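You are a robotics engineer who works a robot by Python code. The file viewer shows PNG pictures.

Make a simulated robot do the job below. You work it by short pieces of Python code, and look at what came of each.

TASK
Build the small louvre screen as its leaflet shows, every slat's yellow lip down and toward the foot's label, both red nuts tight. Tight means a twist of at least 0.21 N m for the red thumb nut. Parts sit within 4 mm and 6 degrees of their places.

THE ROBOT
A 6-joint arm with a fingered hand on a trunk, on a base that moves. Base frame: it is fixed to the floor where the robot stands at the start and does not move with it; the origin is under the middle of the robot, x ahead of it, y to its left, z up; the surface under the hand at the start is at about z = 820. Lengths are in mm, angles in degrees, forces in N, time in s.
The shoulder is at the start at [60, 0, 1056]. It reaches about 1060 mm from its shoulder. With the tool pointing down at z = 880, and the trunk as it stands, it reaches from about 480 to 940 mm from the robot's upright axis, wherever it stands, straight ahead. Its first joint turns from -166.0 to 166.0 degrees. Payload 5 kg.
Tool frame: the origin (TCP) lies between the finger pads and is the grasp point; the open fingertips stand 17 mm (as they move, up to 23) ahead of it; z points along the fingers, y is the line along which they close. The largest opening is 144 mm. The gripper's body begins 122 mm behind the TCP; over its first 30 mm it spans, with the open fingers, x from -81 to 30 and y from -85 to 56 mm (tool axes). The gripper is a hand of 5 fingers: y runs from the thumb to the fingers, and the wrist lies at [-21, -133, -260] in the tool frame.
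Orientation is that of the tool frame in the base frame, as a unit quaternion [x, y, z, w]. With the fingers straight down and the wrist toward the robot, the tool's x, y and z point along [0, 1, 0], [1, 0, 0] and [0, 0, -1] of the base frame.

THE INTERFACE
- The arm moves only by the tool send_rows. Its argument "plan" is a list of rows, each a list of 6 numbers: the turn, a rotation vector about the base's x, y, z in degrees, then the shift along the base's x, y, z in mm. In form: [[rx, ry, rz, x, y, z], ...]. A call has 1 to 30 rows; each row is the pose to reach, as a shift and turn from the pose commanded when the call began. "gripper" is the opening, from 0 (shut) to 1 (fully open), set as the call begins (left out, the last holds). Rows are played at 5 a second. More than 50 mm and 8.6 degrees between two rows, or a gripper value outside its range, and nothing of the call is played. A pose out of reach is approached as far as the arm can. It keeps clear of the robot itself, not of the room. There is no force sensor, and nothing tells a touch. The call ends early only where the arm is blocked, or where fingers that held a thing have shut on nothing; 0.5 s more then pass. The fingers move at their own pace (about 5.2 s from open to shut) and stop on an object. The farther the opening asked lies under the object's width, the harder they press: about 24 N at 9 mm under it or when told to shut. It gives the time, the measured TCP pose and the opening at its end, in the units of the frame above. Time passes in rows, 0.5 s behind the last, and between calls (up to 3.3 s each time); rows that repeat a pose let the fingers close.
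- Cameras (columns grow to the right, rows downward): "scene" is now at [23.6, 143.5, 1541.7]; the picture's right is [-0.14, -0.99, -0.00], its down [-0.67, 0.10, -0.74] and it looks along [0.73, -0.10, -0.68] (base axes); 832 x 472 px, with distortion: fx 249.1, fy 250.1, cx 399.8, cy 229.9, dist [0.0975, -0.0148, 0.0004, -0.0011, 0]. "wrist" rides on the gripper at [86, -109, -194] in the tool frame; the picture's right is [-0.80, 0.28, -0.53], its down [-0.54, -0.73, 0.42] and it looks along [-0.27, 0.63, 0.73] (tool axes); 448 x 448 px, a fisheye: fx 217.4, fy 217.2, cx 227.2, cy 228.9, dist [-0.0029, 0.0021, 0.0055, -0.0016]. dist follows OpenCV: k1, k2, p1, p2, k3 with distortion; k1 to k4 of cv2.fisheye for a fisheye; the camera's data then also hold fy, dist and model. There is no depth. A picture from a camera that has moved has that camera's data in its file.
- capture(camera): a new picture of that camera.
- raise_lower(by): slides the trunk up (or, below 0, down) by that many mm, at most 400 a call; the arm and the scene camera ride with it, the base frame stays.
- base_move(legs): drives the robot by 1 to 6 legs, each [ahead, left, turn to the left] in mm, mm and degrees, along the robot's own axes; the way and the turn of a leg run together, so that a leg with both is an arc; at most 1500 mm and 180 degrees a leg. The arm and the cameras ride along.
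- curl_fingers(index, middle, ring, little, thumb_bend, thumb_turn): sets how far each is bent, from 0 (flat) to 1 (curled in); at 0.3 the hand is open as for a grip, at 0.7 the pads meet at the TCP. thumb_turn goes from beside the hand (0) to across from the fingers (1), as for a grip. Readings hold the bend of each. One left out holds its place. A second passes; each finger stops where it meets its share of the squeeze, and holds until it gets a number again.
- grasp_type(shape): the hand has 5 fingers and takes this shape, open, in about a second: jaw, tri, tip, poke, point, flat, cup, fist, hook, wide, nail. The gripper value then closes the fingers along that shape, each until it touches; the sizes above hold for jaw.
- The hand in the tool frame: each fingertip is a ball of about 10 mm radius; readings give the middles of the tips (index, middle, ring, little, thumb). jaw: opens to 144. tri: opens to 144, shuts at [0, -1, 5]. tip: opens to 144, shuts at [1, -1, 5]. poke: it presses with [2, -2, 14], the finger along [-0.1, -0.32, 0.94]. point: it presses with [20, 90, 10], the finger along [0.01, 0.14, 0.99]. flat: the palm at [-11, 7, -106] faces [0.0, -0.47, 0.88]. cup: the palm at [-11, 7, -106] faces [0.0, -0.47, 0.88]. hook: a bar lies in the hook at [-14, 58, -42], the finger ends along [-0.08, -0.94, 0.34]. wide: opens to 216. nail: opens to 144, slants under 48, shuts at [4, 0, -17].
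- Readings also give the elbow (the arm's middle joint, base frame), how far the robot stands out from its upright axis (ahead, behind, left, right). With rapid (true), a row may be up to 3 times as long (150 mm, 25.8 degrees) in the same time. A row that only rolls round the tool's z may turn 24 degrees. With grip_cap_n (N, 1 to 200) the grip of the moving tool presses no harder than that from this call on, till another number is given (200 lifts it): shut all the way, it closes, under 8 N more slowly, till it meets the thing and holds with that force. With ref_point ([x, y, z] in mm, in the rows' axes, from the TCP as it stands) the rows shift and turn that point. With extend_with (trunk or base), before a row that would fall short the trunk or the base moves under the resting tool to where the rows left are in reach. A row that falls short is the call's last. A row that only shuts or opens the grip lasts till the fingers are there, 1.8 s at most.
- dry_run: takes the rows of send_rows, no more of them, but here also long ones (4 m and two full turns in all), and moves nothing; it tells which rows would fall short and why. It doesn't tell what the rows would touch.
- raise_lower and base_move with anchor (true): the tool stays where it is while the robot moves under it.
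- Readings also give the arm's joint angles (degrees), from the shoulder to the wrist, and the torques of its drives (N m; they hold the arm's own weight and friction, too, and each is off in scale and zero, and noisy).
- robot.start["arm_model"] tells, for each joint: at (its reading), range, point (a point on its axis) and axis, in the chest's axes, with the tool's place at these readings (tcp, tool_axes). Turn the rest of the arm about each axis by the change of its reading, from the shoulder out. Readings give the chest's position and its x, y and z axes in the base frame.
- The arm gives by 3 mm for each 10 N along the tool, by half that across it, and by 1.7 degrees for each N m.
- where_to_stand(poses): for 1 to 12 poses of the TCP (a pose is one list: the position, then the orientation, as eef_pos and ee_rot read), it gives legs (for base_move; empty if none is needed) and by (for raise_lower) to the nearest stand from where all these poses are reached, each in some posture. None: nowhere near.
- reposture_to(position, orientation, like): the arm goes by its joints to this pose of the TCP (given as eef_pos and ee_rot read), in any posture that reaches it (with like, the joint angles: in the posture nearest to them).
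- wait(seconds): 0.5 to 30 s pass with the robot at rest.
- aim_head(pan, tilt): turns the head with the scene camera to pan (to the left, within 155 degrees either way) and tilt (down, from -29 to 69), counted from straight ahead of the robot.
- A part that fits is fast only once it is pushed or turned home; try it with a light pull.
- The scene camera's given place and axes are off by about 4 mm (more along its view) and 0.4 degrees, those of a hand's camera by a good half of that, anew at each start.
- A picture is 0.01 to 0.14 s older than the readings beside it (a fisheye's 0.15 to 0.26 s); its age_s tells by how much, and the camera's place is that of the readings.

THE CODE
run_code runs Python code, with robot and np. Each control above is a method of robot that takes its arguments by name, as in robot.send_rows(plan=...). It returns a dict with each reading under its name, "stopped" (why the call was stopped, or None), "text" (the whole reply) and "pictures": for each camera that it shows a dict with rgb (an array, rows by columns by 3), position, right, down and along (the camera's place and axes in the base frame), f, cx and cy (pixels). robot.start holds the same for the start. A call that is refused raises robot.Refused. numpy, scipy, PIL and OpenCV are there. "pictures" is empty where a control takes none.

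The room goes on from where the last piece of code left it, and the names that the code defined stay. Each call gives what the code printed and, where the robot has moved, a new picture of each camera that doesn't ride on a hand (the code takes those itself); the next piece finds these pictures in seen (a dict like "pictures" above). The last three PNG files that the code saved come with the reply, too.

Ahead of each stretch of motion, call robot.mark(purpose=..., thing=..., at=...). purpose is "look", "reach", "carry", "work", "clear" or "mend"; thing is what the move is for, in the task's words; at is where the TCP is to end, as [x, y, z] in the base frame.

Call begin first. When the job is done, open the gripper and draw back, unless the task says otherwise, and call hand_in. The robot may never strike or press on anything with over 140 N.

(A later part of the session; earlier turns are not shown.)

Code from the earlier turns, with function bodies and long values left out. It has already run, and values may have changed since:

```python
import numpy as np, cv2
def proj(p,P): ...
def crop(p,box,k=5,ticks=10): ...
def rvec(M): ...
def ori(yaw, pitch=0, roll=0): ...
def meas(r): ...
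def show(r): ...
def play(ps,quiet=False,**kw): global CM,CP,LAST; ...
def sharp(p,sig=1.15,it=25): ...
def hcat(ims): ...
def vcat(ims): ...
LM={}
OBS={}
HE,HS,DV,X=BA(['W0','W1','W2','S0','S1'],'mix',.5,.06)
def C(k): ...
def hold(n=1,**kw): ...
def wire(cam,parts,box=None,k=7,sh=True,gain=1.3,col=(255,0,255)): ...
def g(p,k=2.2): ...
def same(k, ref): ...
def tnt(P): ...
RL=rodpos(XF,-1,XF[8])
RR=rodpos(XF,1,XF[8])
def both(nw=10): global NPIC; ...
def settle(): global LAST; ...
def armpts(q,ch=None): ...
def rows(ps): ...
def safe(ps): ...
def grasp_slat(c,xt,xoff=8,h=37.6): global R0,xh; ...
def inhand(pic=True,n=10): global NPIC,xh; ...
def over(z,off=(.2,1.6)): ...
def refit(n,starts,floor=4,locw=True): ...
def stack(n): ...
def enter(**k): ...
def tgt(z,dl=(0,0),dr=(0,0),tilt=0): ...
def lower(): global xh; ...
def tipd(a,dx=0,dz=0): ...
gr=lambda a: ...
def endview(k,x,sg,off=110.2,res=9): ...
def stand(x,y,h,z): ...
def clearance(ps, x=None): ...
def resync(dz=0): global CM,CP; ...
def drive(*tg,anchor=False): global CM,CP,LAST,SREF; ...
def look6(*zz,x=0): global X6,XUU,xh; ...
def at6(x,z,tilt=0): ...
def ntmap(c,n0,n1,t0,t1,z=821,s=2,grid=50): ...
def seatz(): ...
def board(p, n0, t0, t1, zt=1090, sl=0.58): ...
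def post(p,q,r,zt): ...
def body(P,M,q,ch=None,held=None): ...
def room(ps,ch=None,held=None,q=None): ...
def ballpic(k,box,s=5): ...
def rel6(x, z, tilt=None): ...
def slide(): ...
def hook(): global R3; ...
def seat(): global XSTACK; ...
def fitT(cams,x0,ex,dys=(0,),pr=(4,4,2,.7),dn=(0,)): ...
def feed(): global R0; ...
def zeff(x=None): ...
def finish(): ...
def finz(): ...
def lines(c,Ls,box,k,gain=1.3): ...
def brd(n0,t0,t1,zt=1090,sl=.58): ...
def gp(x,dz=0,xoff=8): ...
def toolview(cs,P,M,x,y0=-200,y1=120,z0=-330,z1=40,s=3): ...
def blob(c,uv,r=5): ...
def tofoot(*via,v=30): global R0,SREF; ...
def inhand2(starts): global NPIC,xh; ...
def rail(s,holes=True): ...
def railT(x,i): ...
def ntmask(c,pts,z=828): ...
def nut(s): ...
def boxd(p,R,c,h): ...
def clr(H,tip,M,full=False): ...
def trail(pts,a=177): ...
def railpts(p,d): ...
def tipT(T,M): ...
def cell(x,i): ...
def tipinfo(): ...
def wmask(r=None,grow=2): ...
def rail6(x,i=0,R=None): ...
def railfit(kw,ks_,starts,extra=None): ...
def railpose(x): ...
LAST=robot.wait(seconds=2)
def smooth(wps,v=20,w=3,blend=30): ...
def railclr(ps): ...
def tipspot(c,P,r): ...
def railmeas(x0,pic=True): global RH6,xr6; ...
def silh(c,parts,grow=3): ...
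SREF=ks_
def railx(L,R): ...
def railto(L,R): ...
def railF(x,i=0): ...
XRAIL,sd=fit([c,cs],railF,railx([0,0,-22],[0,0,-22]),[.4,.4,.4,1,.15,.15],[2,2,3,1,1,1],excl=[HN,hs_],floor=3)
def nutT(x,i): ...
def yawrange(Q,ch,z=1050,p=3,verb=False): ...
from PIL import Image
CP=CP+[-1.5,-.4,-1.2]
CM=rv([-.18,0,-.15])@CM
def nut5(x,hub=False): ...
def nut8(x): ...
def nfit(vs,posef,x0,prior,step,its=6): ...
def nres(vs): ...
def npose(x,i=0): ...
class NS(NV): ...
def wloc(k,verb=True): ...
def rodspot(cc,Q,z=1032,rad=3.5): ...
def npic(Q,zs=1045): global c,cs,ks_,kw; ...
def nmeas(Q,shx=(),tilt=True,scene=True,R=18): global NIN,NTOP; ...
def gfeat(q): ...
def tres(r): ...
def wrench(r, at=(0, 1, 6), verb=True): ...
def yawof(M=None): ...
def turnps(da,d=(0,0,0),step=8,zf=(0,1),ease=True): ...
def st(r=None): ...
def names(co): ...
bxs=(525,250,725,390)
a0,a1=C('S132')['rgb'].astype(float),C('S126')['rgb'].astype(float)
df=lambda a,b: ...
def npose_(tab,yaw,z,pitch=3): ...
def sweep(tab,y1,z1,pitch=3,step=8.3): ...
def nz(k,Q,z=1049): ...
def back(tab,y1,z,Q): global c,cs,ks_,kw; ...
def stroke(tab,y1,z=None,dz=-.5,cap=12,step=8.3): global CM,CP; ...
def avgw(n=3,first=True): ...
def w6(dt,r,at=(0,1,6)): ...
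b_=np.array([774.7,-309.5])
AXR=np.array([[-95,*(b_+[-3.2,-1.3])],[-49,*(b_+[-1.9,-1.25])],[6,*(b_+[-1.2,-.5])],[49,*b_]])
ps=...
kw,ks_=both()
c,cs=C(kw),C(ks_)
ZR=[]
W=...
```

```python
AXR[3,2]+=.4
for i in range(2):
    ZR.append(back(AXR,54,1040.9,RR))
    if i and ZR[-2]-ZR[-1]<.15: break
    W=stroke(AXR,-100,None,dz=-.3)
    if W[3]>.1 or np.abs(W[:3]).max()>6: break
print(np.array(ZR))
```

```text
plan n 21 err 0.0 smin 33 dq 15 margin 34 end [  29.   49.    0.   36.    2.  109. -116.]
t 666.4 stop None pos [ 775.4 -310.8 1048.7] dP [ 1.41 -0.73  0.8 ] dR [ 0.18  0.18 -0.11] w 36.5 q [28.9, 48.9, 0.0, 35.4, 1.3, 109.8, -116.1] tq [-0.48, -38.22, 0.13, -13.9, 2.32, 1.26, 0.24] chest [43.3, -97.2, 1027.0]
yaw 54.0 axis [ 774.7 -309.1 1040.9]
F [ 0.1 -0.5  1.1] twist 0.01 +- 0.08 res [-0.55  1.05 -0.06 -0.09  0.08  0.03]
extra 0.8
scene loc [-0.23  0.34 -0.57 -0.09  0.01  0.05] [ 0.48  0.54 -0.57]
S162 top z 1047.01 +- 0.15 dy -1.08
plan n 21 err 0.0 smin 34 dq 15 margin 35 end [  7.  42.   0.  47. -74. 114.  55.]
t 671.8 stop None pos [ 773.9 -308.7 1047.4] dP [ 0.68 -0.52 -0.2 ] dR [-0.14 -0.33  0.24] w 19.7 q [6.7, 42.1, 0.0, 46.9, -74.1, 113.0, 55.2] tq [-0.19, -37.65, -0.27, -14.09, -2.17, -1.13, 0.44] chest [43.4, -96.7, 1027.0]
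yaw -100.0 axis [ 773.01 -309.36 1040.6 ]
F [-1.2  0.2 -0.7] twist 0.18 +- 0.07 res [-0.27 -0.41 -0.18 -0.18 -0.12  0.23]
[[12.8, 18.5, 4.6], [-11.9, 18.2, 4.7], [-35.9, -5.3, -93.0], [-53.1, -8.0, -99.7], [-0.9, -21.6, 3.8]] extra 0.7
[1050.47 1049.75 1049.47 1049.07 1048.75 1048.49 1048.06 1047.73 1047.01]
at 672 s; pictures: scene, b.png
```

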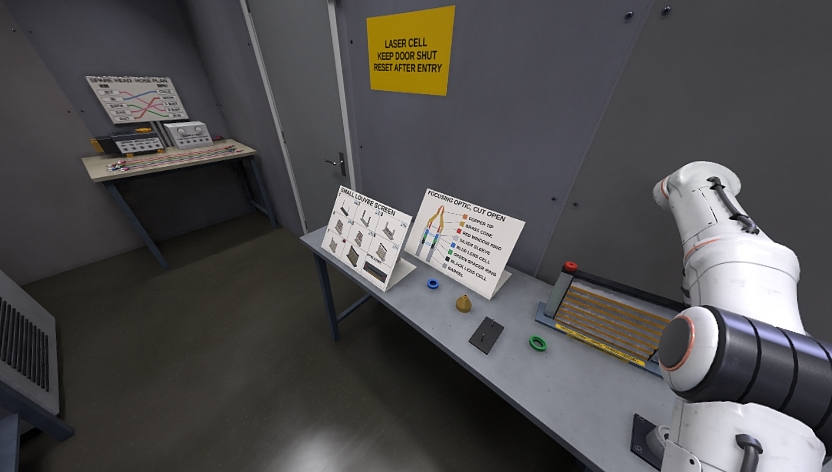

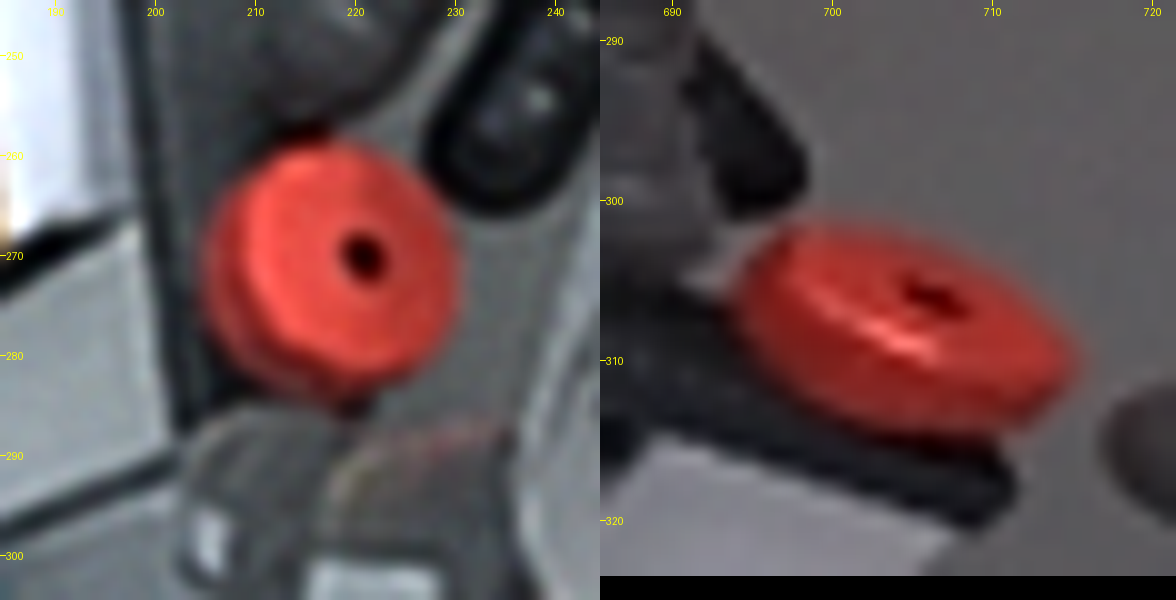

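```python
ps=[(CP,CM)]; ys=np.r_[-96,np.arange(-88,22,8.3),25]
for y_ in ys:
    f_=np.clip((y_+55)/60,0,1); ps.append(npose_(AXR,y_,1040.7-1.5*f_,2*f_))
safe(ps)
robot.mark(purpose='work',thing='red nut',at=[float(v) for v in ps[-1][0]])
r=play(ps,gripper=0.24); st()
kw,ks_=both(4); same(ks_,SREF); c,cs=C(kw),C(ks_); u=proj(cs,np.r_[RR[:2],1045])[0].astype(int); bx=tuple(int(v) for v in(u[0]-18,u[1]-18,u[0]+18,u[1]+18)); nz(ks_,RR)
i1=hcat([crop(g(sharp(c),1.8),(185,245,245,305),8),crop(g(cs,1.6),bx,13)])
AXT=AXR.copy(); AXT[:3,1:]+=[.2,.5]
ps=[(CP,CM)]*2+sweep(AXT,-25,1039.0,pitch=2,step=5); safe(ps)
robot.mark(purpose='work',thing='red nut',at=[float(v) for v in ps[-1][0]])
r=play(ps,gripper=0.0,grip_cap_n=200); st(); print(r['fingertips'])
W,rT=avgw(1); show(LAST)
kw,ks_=both(); same(ks_,SREF); DV.pop(kw,None); wloc(kw,False); c=wloc(kw,False); cs=C(ks_); print(c['TP']-CP,rvec(c['TM']@CM.T))
vcat([i1,hcat([crop(g(sharp(c),1.8),(185,245,245,305),8),crop(g(cs,1.6),bx,13)])]).save('b.png')
df(cs['rgb'].astype(float),a0).save('a.png')
```

```text
plan n 17 err 0.0 smin 39 dq 16 margin 45 end [ 28.  30.   0.  67.  15.  73. -84.]
t 676.5 stop None pos [ 772.3 -311.7 1045.9] dP [-0.47 -1.47 -0.25] dR [0.21 0.05 0.17] w 35.7 q [28.3, 30.4, 0.0, 66.4, 14.3, 73.5, -84.5] tq [0.56, -34.01, 0.4, -15.36, 2.14, 0.17, 0.25] chest [43.0, -97.1, 1027.0]
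yaw 25.0 axis [ 774.08 -309.62 1039.2 ]
F [ 0.3  0.  -0. ] twist 0.05 +- 0.07 res [ 0.49  0.78 -0.07  0.04  0.1   0.04]
S163 top z 1047.09 +- 0.12 dy -0.75
plan n 13 err 0.0 smin 62 dq 10 margin 63 end [ 18.  18.   0.  84. -19.  46.  -1.]
t 680.2 stop None pos [ 773.1 -308.5 1046.6] dP [1.02 0.84 0.65] dR [ 0.23 -0.21  0.26] w 18.7 q [18.3, 18.6, 0.0, 83.5, -18.1, 45.5, -1.6] tq [2.29, -30.77, 0.02, -16.08, -0.76, -1.63, 0.21] chest [42.6, -97.2, 1027.2]
yaw -25.0 axis [ 773.39 -309.95 1039.  ]
F [2.6 2.7 0. ] twist 0.25 +- 0.07 res [ 2.22  0.34  0.23 -0.8   0.3  -0.  ]
[[11.3, 16.8, 5.9], [-12.3, 18.3, 5.9], [-34.9, -6.2, -93.3], [-52.0, -8.4, -100.2], [-2.0, -20.5, 3.6]]
[2.29, -30.77, 0.02, -16.08, -0.76, -1.63, 0.21]
[1.95, -30.89, -0.01, -15.69, -0.58, -1.76, 0.26]
F [2.1 2.5 0.3] twist 0.25 +- 0.07 res [ 2.05  0.32  0.42 -0.71  0.23  0.02]
t 680.7 stop None pos [ 772.9 -308.9 1046.7] dP [0.82 0.44 0.75] dR [ 0.16 -0.11  0.35] w 18.1 q [18.3, 18.7, 0.0, 83.4, -18.2, 45.6, -1.7] tq [1.95, -30.89, -0.01, -15.69, -0.58, -1.76, 0.26] chest [42.5, -97.3, 1027.2]
[ 1.65 -1.    1.58] [0.4  0.13 0.35]
at 681 s; pictures: scene, b.png, a.png
```

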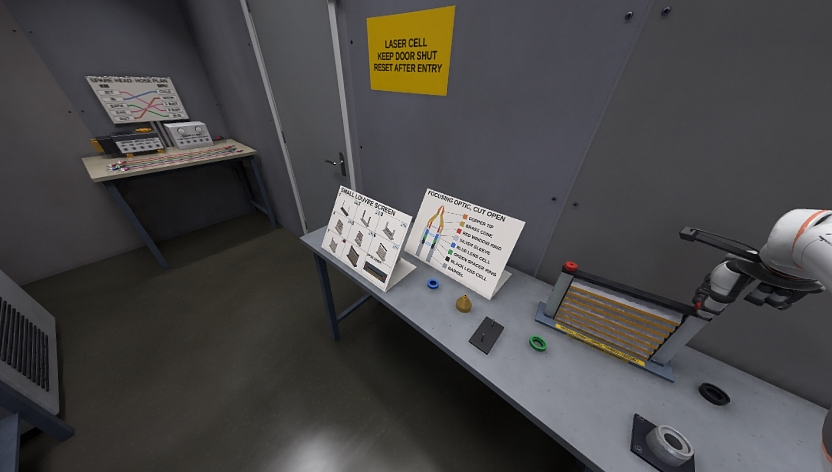

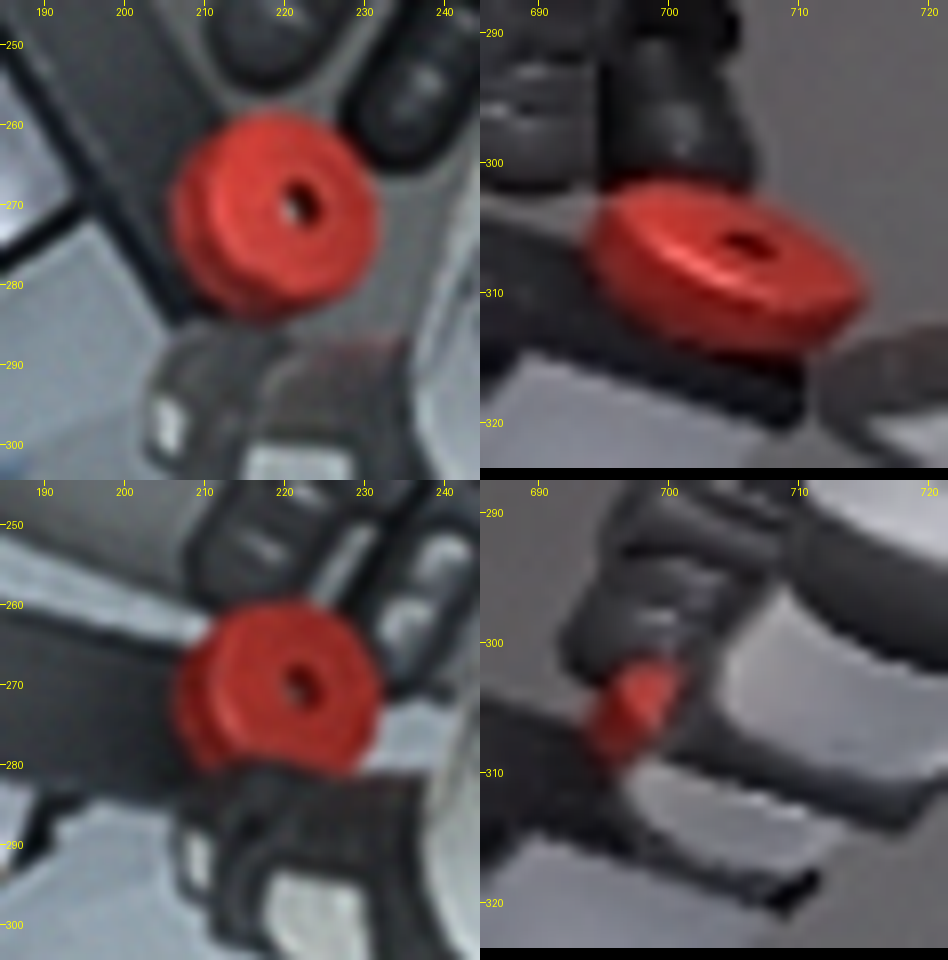

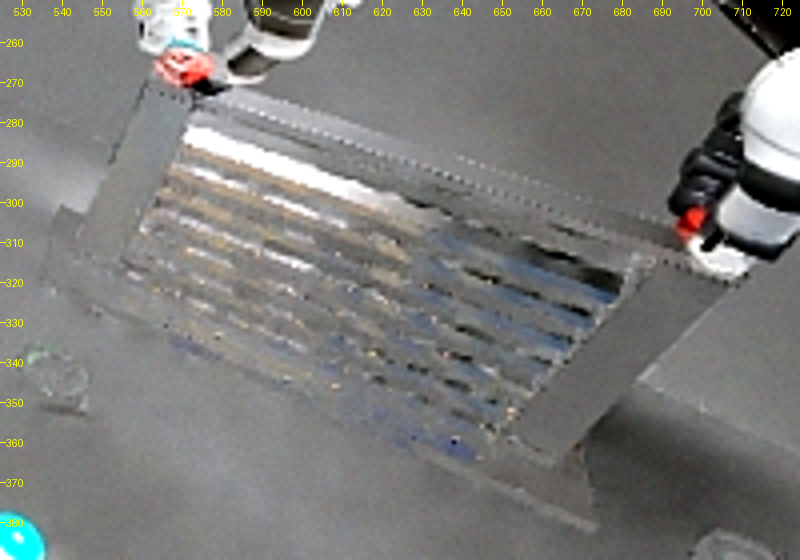

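```python
ps=turnps(-15,(.4,.4,0),step=5); safe(ps)
robot.mark(purpose='work',thing='red nut',at=[float(v) for v in ps[-1][0]])
r=play(ps); st(); print(r['fingertips'])
W,rT=avgw(1); show(LAST)
kw,ks_=both(); same(ks_,SREF); DV.pop(kw,None); wloc(kw,False); c=wloc(kw,False); cs=C(ks_); print(c['TP']-CP,rvec(c['TM']@CM.T))
hcat([crop(g(sharp(c),1.8),(185,245,245,305),8),crop(g(cs,1.6),bx,13)]).save('b.png')
```

```text
plan n 4 err 0.0 smin 64 dq 9 margin 63 end [ 14.  19.   0.  82. -37.  52.  24.]
t 682.5 stop None pos [ 771.2 -310.6 1045.8] dP [-1.48 -1.98 -0.15] dR [ 0.01 -0.07  0.42] w 18.2 q [14.4, 19.4, 0.0, 82.5, -36.4, 51.4, 23.7] tq [-2.81, -31.09, -0.04, -15.43, 0.13, -1.51, 0.57] chest [42.2, -97.7, 1027.2]
yaw -40.0 axis [ 773.79 -309.55 1039.  ]
F [-1.  -3.7  0.6] twist 0.24 +- 0.07 res [-2.89  0.15  0.69  0.83  0.25  0.35]
[[12.6, 18.0, 4.6], [-12.4, 17.9, 4.3], [-34.9, -6.2, -93.3], [-52.0, -8.4, -100.2], [-2.0, -20.5, 3.6]]
[-2.81, -31.09, -0.04, -15.43, 0.13, -1.51, 0.57]
[-2.55, -31.02, -0.26, -15.75, 0.24, -1.65, 0.62]
F [-1.4 -3.6  0.6] twist 0.26 +- 0.07 res [-2.76  0.15  0.53  0.88  0.18  0.38]
t 683.0 stop None pos [ 770.9 -310.7 1045.7] dP [-1.78 -2.08 -0.25] dR [ 0.01 -0.07  0.42] w 18.4 q [14.4, 19.3, 0.0, 82.6, -36.4, 51.4, 23.8] tq [-2.55, -31.02, -0.26, -15.75, 0.24, -1.65, 0.62] chest [42.4, -98.7, 1026.2]
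[ 1.15 -1.61  1.13] [0.19 0.09 0.31]
at 683 s; pictures: scene, b.png
```

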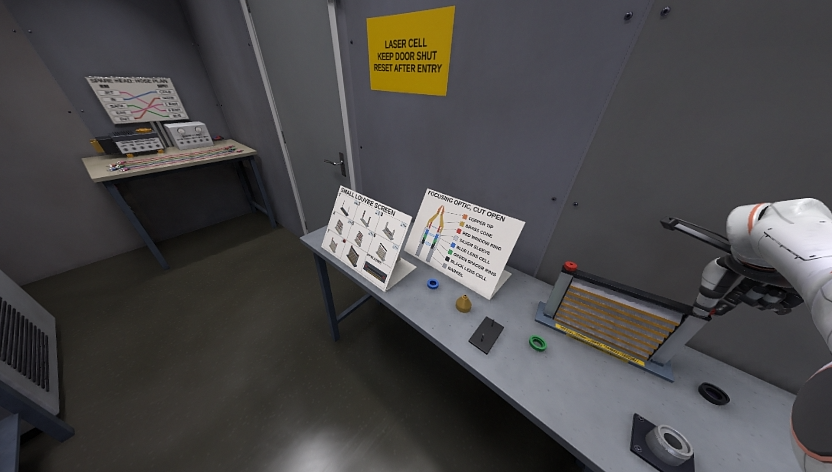

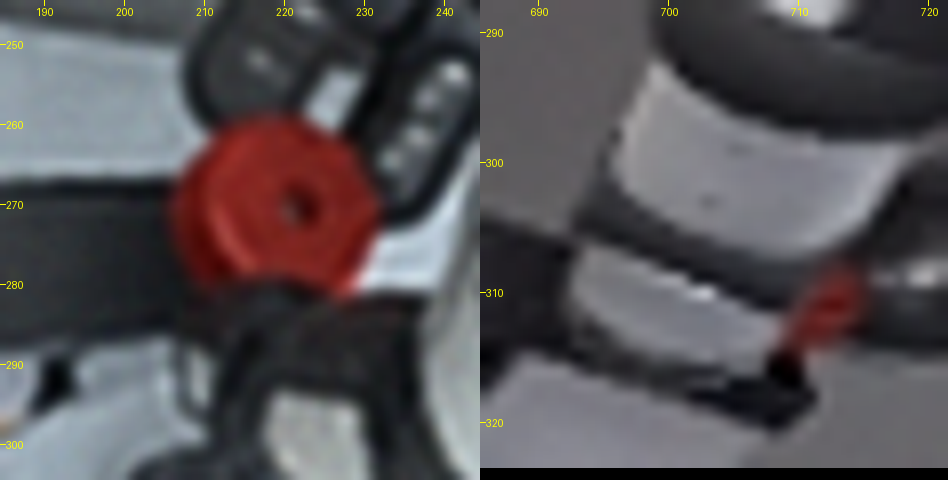

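```python
robot.mark(purpose='clear',thing='red nut',at=[float(v) for v in CP])
cL=c; rL=rT; kL=kw
r=hold(1,gripper=0.27); st()
kw,ks_=both(); same(ks_,SREF); DV.pop(kw,None); wloc(kw,False); c=wloc(kw,False); cs=C(ks_)
print('give',cL['TP']-c['TP'],rvec(cL['TM']@c['TM'].T),rvec(cL['TM']@c['TM'].T)[2]/1.7, 'by readings',rvec(meas(rL)[1]@meas(r)[1].T)/1.7)
print(np.array(rL['joint torques'])-r['joint torques'])
hcat([crop(g(sharp(c),1.8),(185,245,245,305),8),crop(g(cs,1.6),bx,13)]).save('b.png')
```

```text
t 684.7 stop None pos [ 774.1 -308.  1045.1] dP [ 1.42  0.62 -0.85] dR [ 0.01 -0.07  0.31] w 38.5 q [14.2, 19.4, 0.0, 82.5, -36.6, 51.5, 24.1] tq [-0.01, -30.81, 0.2, -15.99, -0.7, -1.76, 0.2] chest [42.6, -98.3, 1026.2]
yaw -40.0 axis [ 773.79 -309.55 1039.  ]
F [-0.3  0.1  0.5] twist -0.02 +- 0.07 res [-0.09  0.43  0.12  0.   -0.   -0.01]
give [-0.85 -1.87  0.44] [0.09 0.   0.17] 0.1023904075261665 by readings [-0.    0.    0.06]
[-2.67 -0.25 -0.35  0.4   0.89  0.18  0.39]
at 685 s; pictures: scene, b.png
```

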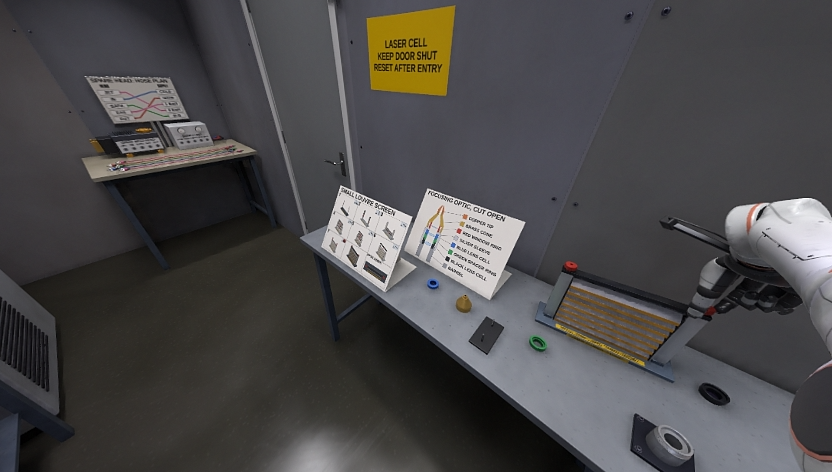

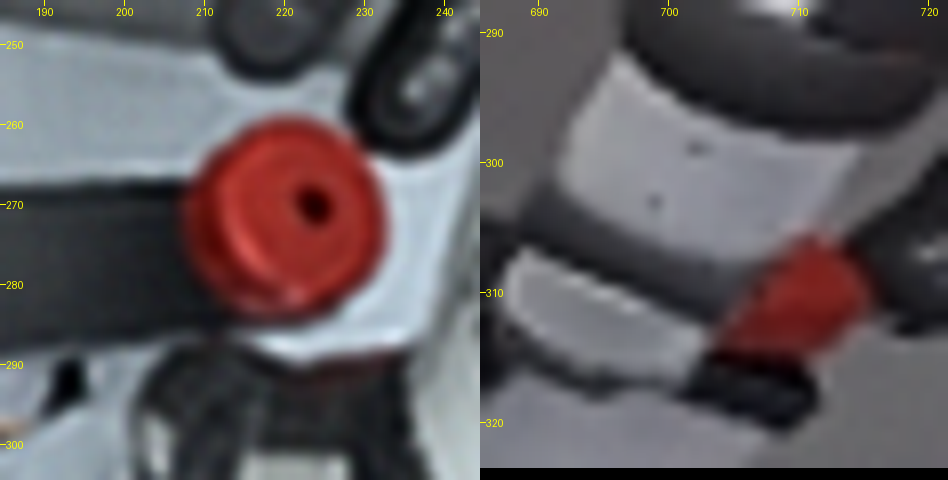

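```python
ps=sweep(AXR,8,1038.4,pitch=2); safe(ps)
robot.mark(purpose='work',thing='red nut',at=[float(v) for v in ps[-1][0]])
r=play(ps); st()
first=True
for y_ in(-12,-22,-31,-40):
    ps=([(CP,CM)]*2 if first else [])+sweep(AXR,y_,1038.4,pitch=2,step=5); safe(ps)
    robot.mark(purpose='work',thing='red nut',at=[float(v) for v in ps[-1][0]])
    r=play(ps,**(dict(gripper=0.0) if first else {})); W=st(); print(r['fingertips']); first=False
    if W[3]>.31: break
W,rT=avgw(1); show(LAST)
kw,ks_=both(); same(ks_,SREF); DV.pop(kw,None); wloc(kw,False); c=wloc(kw,False); cs=C(ks_); print(c['TP']-CP,rvec(c['TM']@CM.T))
hcat([crop(g(sharp(c),1.8),(185,245,245,305),8),crop(g(cs,1.6),bx,13)]).save('b.png')
```

```text
plan n 7 err 0.0 smin 64 dq 16 margin 63 end [ 26.  24.   0.  76.  12.  57. -61.]
t 686.6 stop None pos [ 772.8 -309.7 1046.3] dP [0.59 0.48 0.95] dR [0.01 0.05 0.44] w 38.5 q [25.8, 23.8, 0.0, 76.2, 12.1, 57.6, -61.7] tq [-0.36, -32.32, -0.1, -15.65, 1.38, -0.64, 0.27] chest [42.6, -98.5, 1026.2]
yaw 8.0 axis [ 773.64 -309.98 1038.4 ]
F [ 0.4 -0.2  0.8] twist 0.05 +- 0.07 res [-0.43  0.52  0.22 -0.17  0.13  0.05]
plan n 7 err 0.0 smin 65 dq 9 margin 64 end [ 21.  19.   0.  83.  -3.  46. -26.]
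t 689.3 stop None pos [ 772.4 -307.9 1045.4] dP [0.46 2.07 0.05] dR [ 0.24 -0.39  0.56] w 17.3 q [21.6, 19.3, 0.0, 82.9, -1.6, 45.7, -27.4] tq [3.21, -31.78, 0.32, -17.57, -0.08, -2.7, 0.27] chest [42.5, -95.8, 1027.4]
yaw -12.0 axis [ 773.36 -310.27 1038.4 ]
F [-1.   4.6 -0.8] twist 0.31 +- 0.08 res [ 3.14 -0.42 -1.31 -0.78 -1.02  0.06]
[[12.9, 17.0, 4.9], [-12.9, 19.7, 4.2], [-34.5, -4.9, -92.3], [-53.6, -7.9, -100.3], [-3.8, -19.1, 3.9]]
plan n 3 err 0.0 smin 64 dq 10 margin 63 end [ 19.  19.   0.  84. -15.  45.  -7.]
t 690.4 stop None pos [ 772.2 -307.9 1045.1] dP [ 0.31  1.96 -0.25] dR [ 0.18 -0.18  0.66] w 17.0 q [19.1, 18.6, 0.0, 83.7, -13.8, 44.8, -7.9] tq [2.1, -32.06, -0.19, -17.28, -0.17, -2.87, 0.41] chest [42.4, -96.0, 1027.4]
yaw -22.0 axis [ 773.23 -310.41 1038.4 ]
F [-2.6  3.3 -0.6] twist 0.3 +- 0.07 res [ 2.03 -0.95 -0.97 -0.38 -0.96  0.2 ]
[[12.8, 18.2, 5.0], [-13.6, 18.3, 4.8], [-34.5, -4.9, -92.3], [-53.6, -7.9, -100.3], [-3.4, -19.4, 3.5]]
plan n 3 err 0.0 smin 64 dq 8 margin 63 end [ 17.  19.   0.  84. -26.  47.  10.]
t 691.6 stop None pos [ 772.2 -307.8 1045.2] dP [ 0.32  1.98 -0.15] dR [-0.16 -0.39  0.75] w 16.6 q [16.7, 18.5, 0.0, 84.0, -25.6, 46.4, 9.3] tq [2.79, -30.67, 0.13, -16.62, -1.08, -2.34, 0.31] chest [42.4, -95.9, 1027.4]
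yaw -31.0 axis [ 773.11 -310.53 1038.4 ]
F [-1.1  4.3  0.5] twist 0.27 +- 0.07 res [ 2.72  0.33 -0.37 -0.83 -0.43  0.09]
[[13.7, 17.6, 5.8], [-13.6, 18.3, 4.8], [-34.5, -4.9, -92.3], [-53.6, -7.9, -100.3], [-1.3, -19.6, 4.5]]
plan n 3 err 0.0 smin 64 dq 7 margin 64 end [ 15.  19.   0.  83. -37.  52.  24.]
t 692.6 stop None pos [ 774.3 -305.3 1045.2] dP [ 2.41  4.42 -0.15] dR [0.21 0.03 0.93] w 17.0 q [14.4, 19.5, 0.0, 82.3, -35.7, 51.5, 22.8] tq [6.57, -31.07, -0.28, -15.7, -2.4, -1.14, 0.03] chest [42.7, -96.2, 1027.5]
yaw -40.0 axis [ 773.   -310.65 1038.4 ]
F [ 4.6  7.3 -0.1] twist 0.34 +- 0.07 res [ 6.49  0.22  0.42 -1.73  0.63 -0.18]
[[13.0, 16.7, 5.0], [-13.6, 19.5, 6.5], [-34.5, -4.9, -92.3], [-53.6, -7.9, -100.3], [6.0, -18.0, 4.4]]
[6.57, -31.07, -0.28, -15.7, -2.4, -1.14, 0.03]
[6.5, -31.28, 0.21, -15.17, -2.49, -1.27, -0.06]
F [4.5 7.5 0.1] twist 0.28 +- 0.07 res [ 6.46  0.11  0.68 -1.77  0.56 -0.23]
t 693.1 stop None pos [ 774.4 -305.5 1045.1] dP [ 2.51  4.22 -0.25] dR [0.16 0.14 0.82] w 16.7 q [14.4, 19.5, 0.0, 82.3, -35.8, 51.6, 22.9] tq [6.5, -31.28, 0.21, -15.17, -2.49, -1.27, -0.06] chest [42.7, -96.3, 1027.5]
[3.45 3.3  1.5 ] [0.32 0.3  0.82]
at 693 s; pictures: scene, b.png
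```

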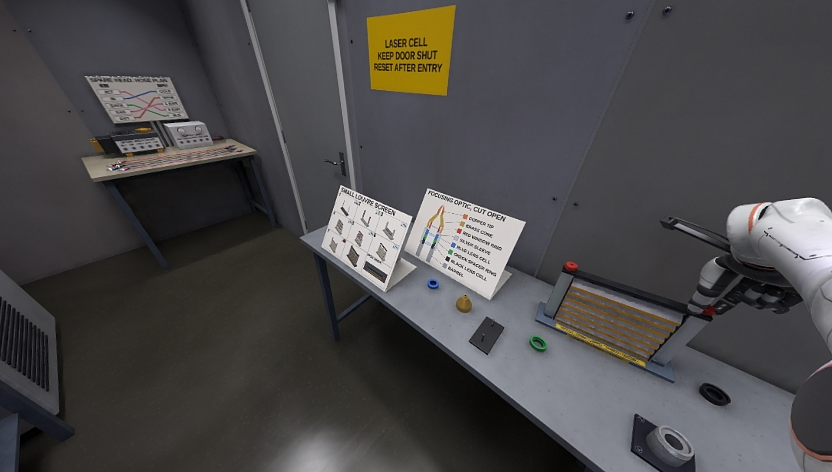

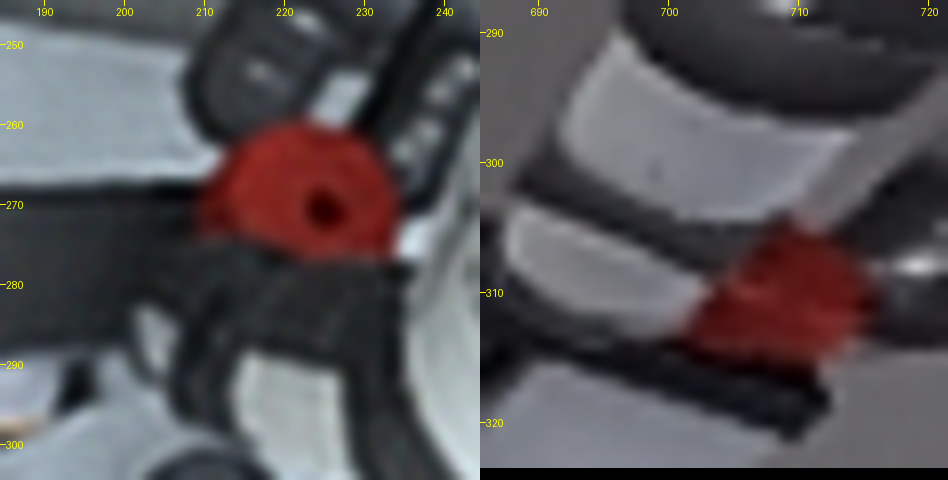

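```python
cL=c; rL=rT
robot.mark(purpose='clear',thing='red nut',at=[float(v) for v in CP+[0,0,40]])
r=hold(1,gripper=0.33); st(); print(r['fingertips'])
kw,ks_=both(); same(ks_,SREF); DV.pop(kw,None); wloc(kw,False); c=wloc(kw,False); cs=C(ks_)
print('give',cL['TP']-c['TP'],rvec(cL['TM']@c['TM'].T),rvec(cL['TM']@c['TM'].T)[2]/1.7)
hcat([crop(g(sharp(c),1.8),(185,245,245,305),8),crop(g(cs,1.6),bx,13)]).save('b.png')
df(cs['rgb'].astype(float),a0).save('a.png')
ps=smooth([(CP+[0,0,42],None),([620,-300,1110],ori(-15,8))],v=24,w=5,blend=28); safe(ps); room(ps)
for P_,M_ in ps: print(P_)
```

```text
t 694.8 stop None pos [ 772.7 -309.5 1044.8] dP [ 0.81  0.22 -0.55] dR [ 0.11 -0.02  0.21] w 46.8 q [14.4, 19.4, 0.0, 82.5, -36.5, 51.6, 23.7] tq [0.42, -30.64, 0.09, -15.9, -0.67, -1.64, 0.2] chest [42.1, -97.5, 1026.3]
yaw -40.0 axis [ 773.   -310.65 1038.4 ]
F [0.2 0.2 0.6] twist 0.02 +- 0.07 res [ 0.34  0.6   0.21  0.03  0.12 -0.02]
[[11.8, 34.5, 6.2], [-12.8, 34.2, 6.0], [-34.6, -9.1, -79.7], [-52.4, -11.0, -88.9], [-0.2, -36.5, 4.3]]
give [2.14 4.13 0.16] [0.21 0.1  0.64] 0.37840474879780345
plan n 12 err 0.0 smin 52 dq 9 margin 38 end [ 28.  -9.   0. 109.   4.  42. -32.]
{'wall': (58, 0, 5), 'upR': (7, 0, 0), 'scr': (17, 0, 2)}
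[ 771.89 -309.72 1049.76]
[ 771.89 -309.72 1060.76]
[ 767.93 -309.47 1074.94]
[ 756.39 -308.73 1086.98]
[ 737.31 -307.51 1092.51]
[ 715.59 -306.12 1095.75]
[ 693.86 -304.73 1098.99]
[ 672.14 -303.34 1102.23]
[ 650.41 -301.95 1105.47]
[ 634.12 -300.9  1107.89]
[ 624.34 -300.28 1109.35]
[ 620. -300. 1110.]
at 695 s; pictures: scene, b.png, a.png
```

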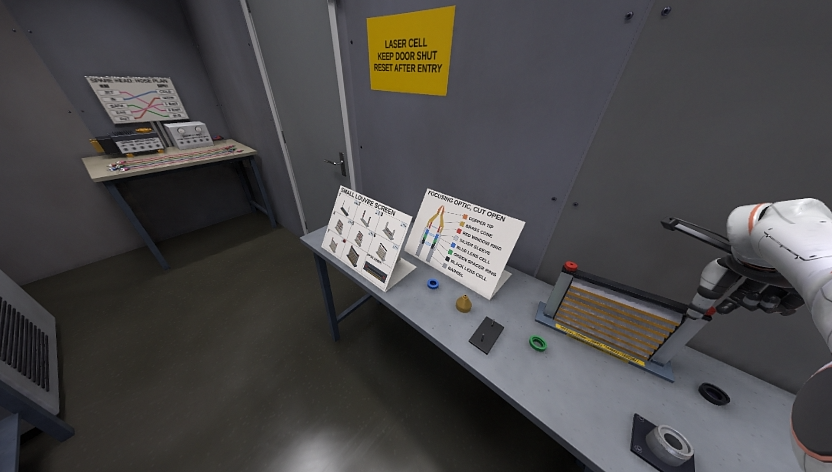

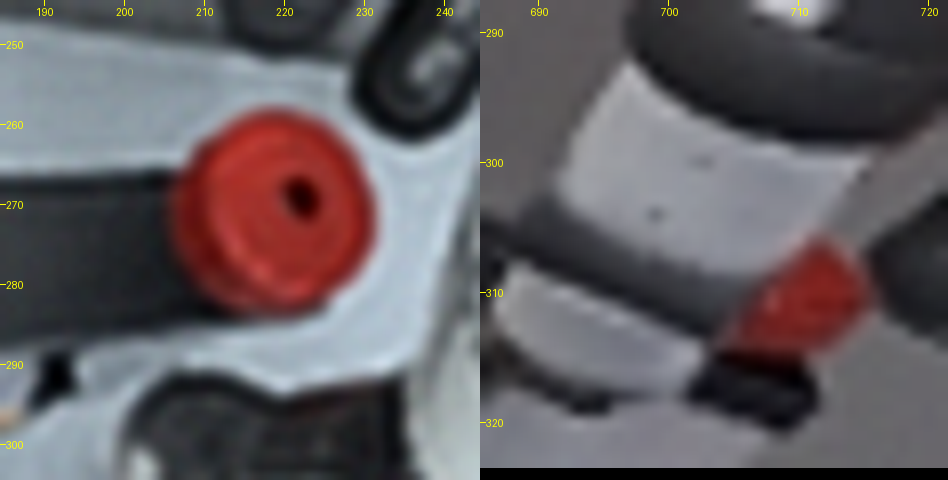

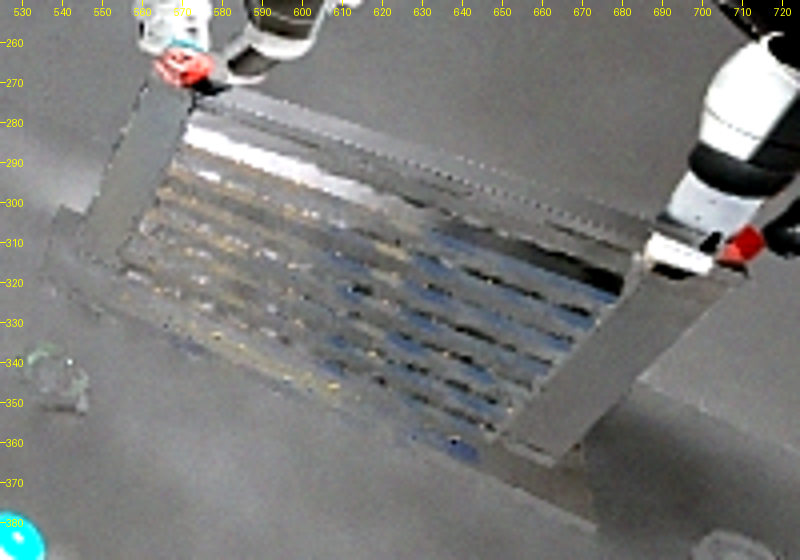

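```python
robot.mark(purpose='clear',thing='louvre screen',at=[610,-350,1110])
ps=smooth([(CP+[0,0,42],None),([610,-350,1110],ori(-15,8))],v=22,w=5,blend=28); safe(ps); room(ps)
r=play(ps,gripper=0.8); settle()
kw,ks_=both(); same(ks_,SREF); c,cs=C(kw),C(ks_)
nz(ks_,RL,1047); nz(ks_,RR,1047)
vcat([crop(g(cs,1.5),bxs,6),wire(cs,stack(7)+railF(XRAIL)[:1],box=bxs,k=6)]).save('b.png')
Image.fromarray(g(sharp(c),1.3)['rgb']).resize((1344,1344),Image.LANCZOS).save('w.png')
Image.fromarray(cs['rgb']).resize((1664,944),Image.LANCZOS).save('s.png')
print({n:np.round(uv-proj(cs,LM[n]['P'])[0],1).tolist() for n,uv in OBS[ks_].items()},{n:np.round(uv-proj(c,LM[n]['P'])[0],1).tolist() for n,uv in OBS[kw].items()})
```

```text
plan n 13 err 0.0 smin 55 dq 10 margin 41 end [ 34.  -6.   0. 106.  10.  45. -43.]
{'wall': (58, 0, 5), 'upR': (7, 0, 0), 'scr': (17, 0, 2)}
t 698.3 stop None pos [ 610.3 -349.6 1109.5] dP [ 0.3  0.4 -0.5] dR [-0.02 -0.09 -0.07] w 118.0 q [34.2, -6.5, 0.0, 106.7, 10.3, 44.3, -42.5] tq [0.65, -18.76, 0.26, -16.13, 1.13, -1.44, 0.15] chest [41.2, -96.6, 1026.6]
S169 top z 1047.35 +- 0.21 dy -0.34
S169 top z 1046.94 +- 0.11 dy -0.74
{'scr1': [0.4, -0.2], 'scr2': [0.3, 0.1], 'sqO': [0.3, -0.2], 'sqY': [0.4, -0.2], 'sqR': [0.3, -0.2], 'sqB': [0.2, -0.3], 'sqG': [0.2, -0.2], 'sqK': [0.3, -0.3], 'green': [0.1, -0.2], 'blue': [0.2, -0.3]} {'scr1': [-0.2, -0.0], 'scr2': [0.2, 0.4], 'green': [-0.1, -0.1], 'rring': [0.1, 0.0]}
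at 699 s; pictures: scene, b.png, w.png, s.png
```

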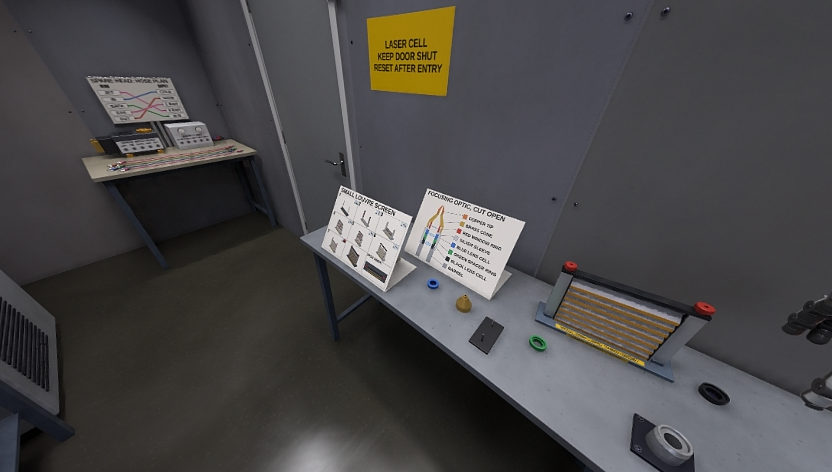

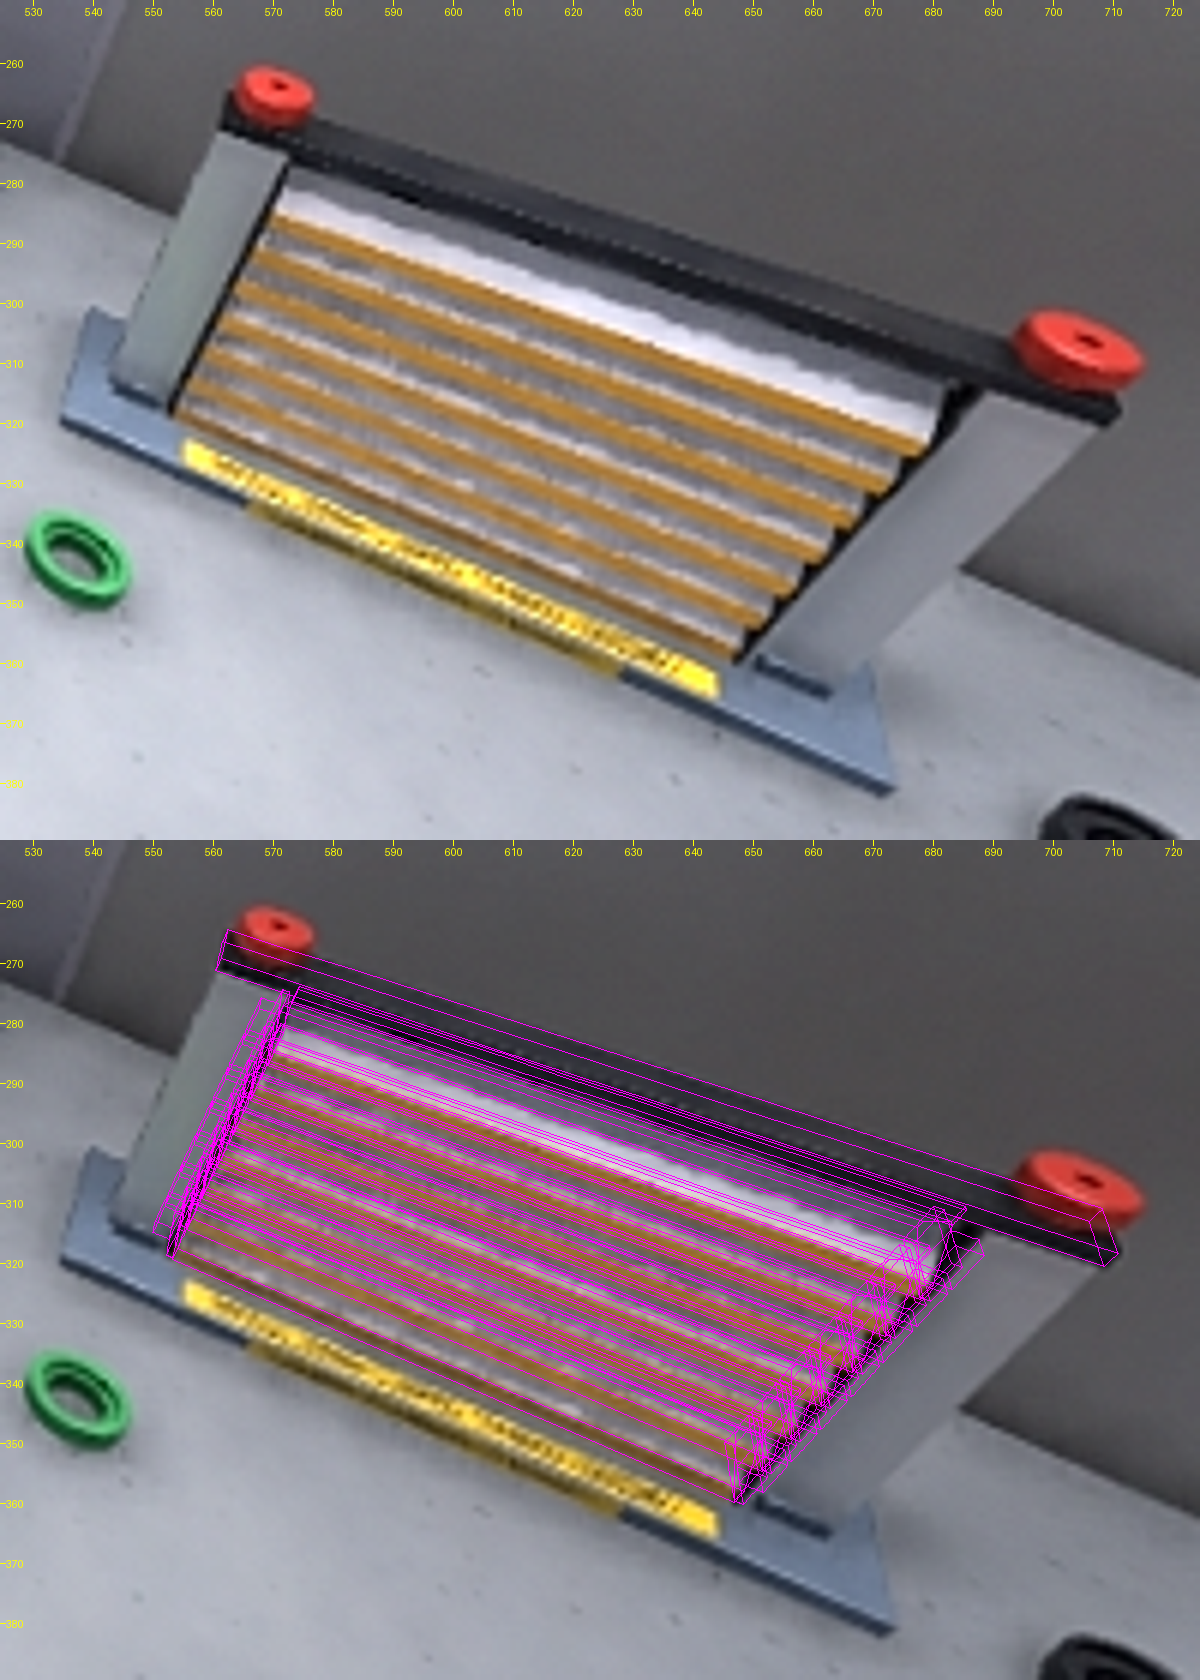

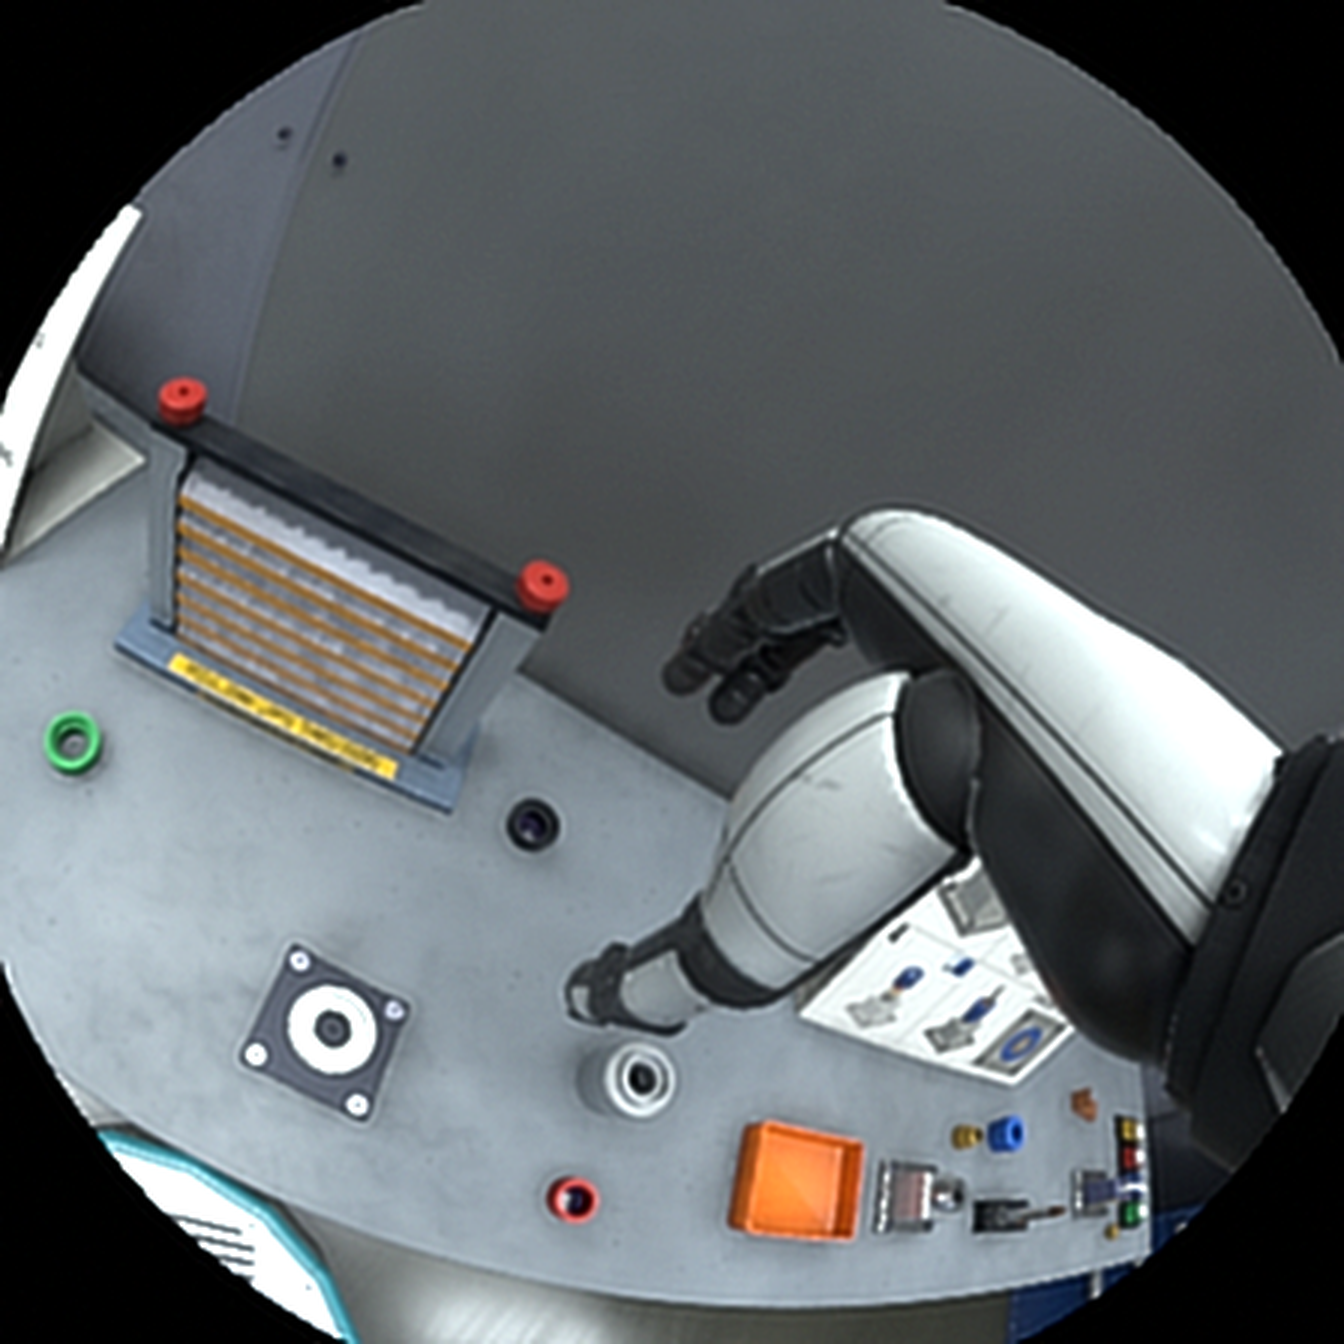

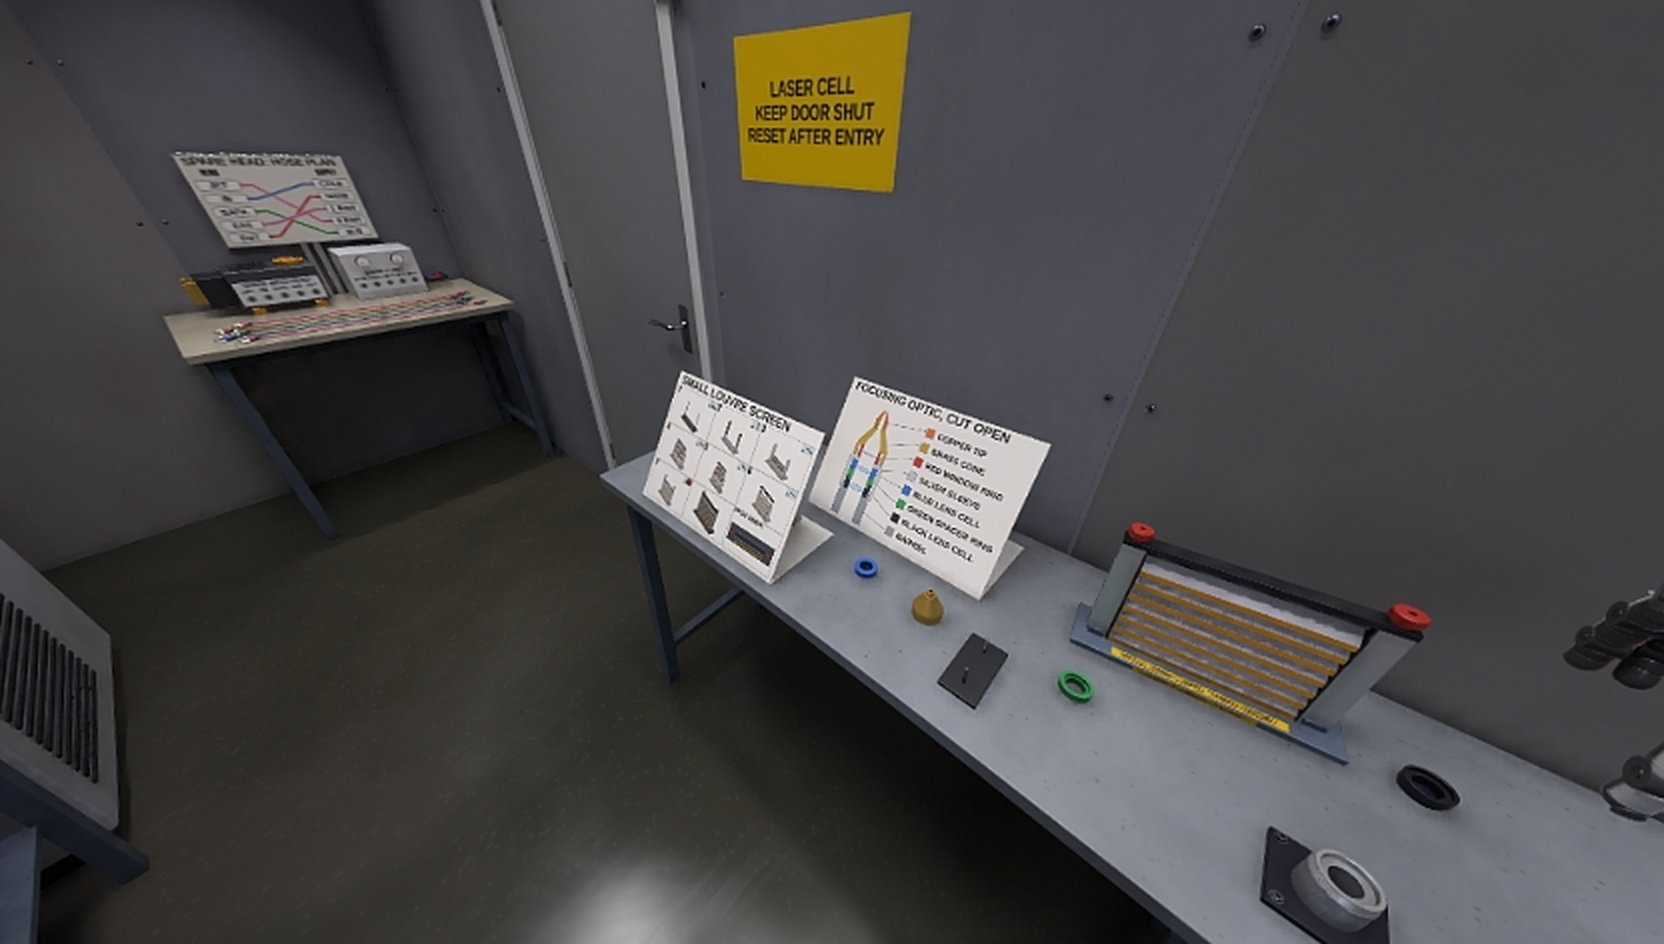

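Request:
hand_in()

```text
Handed in.
```

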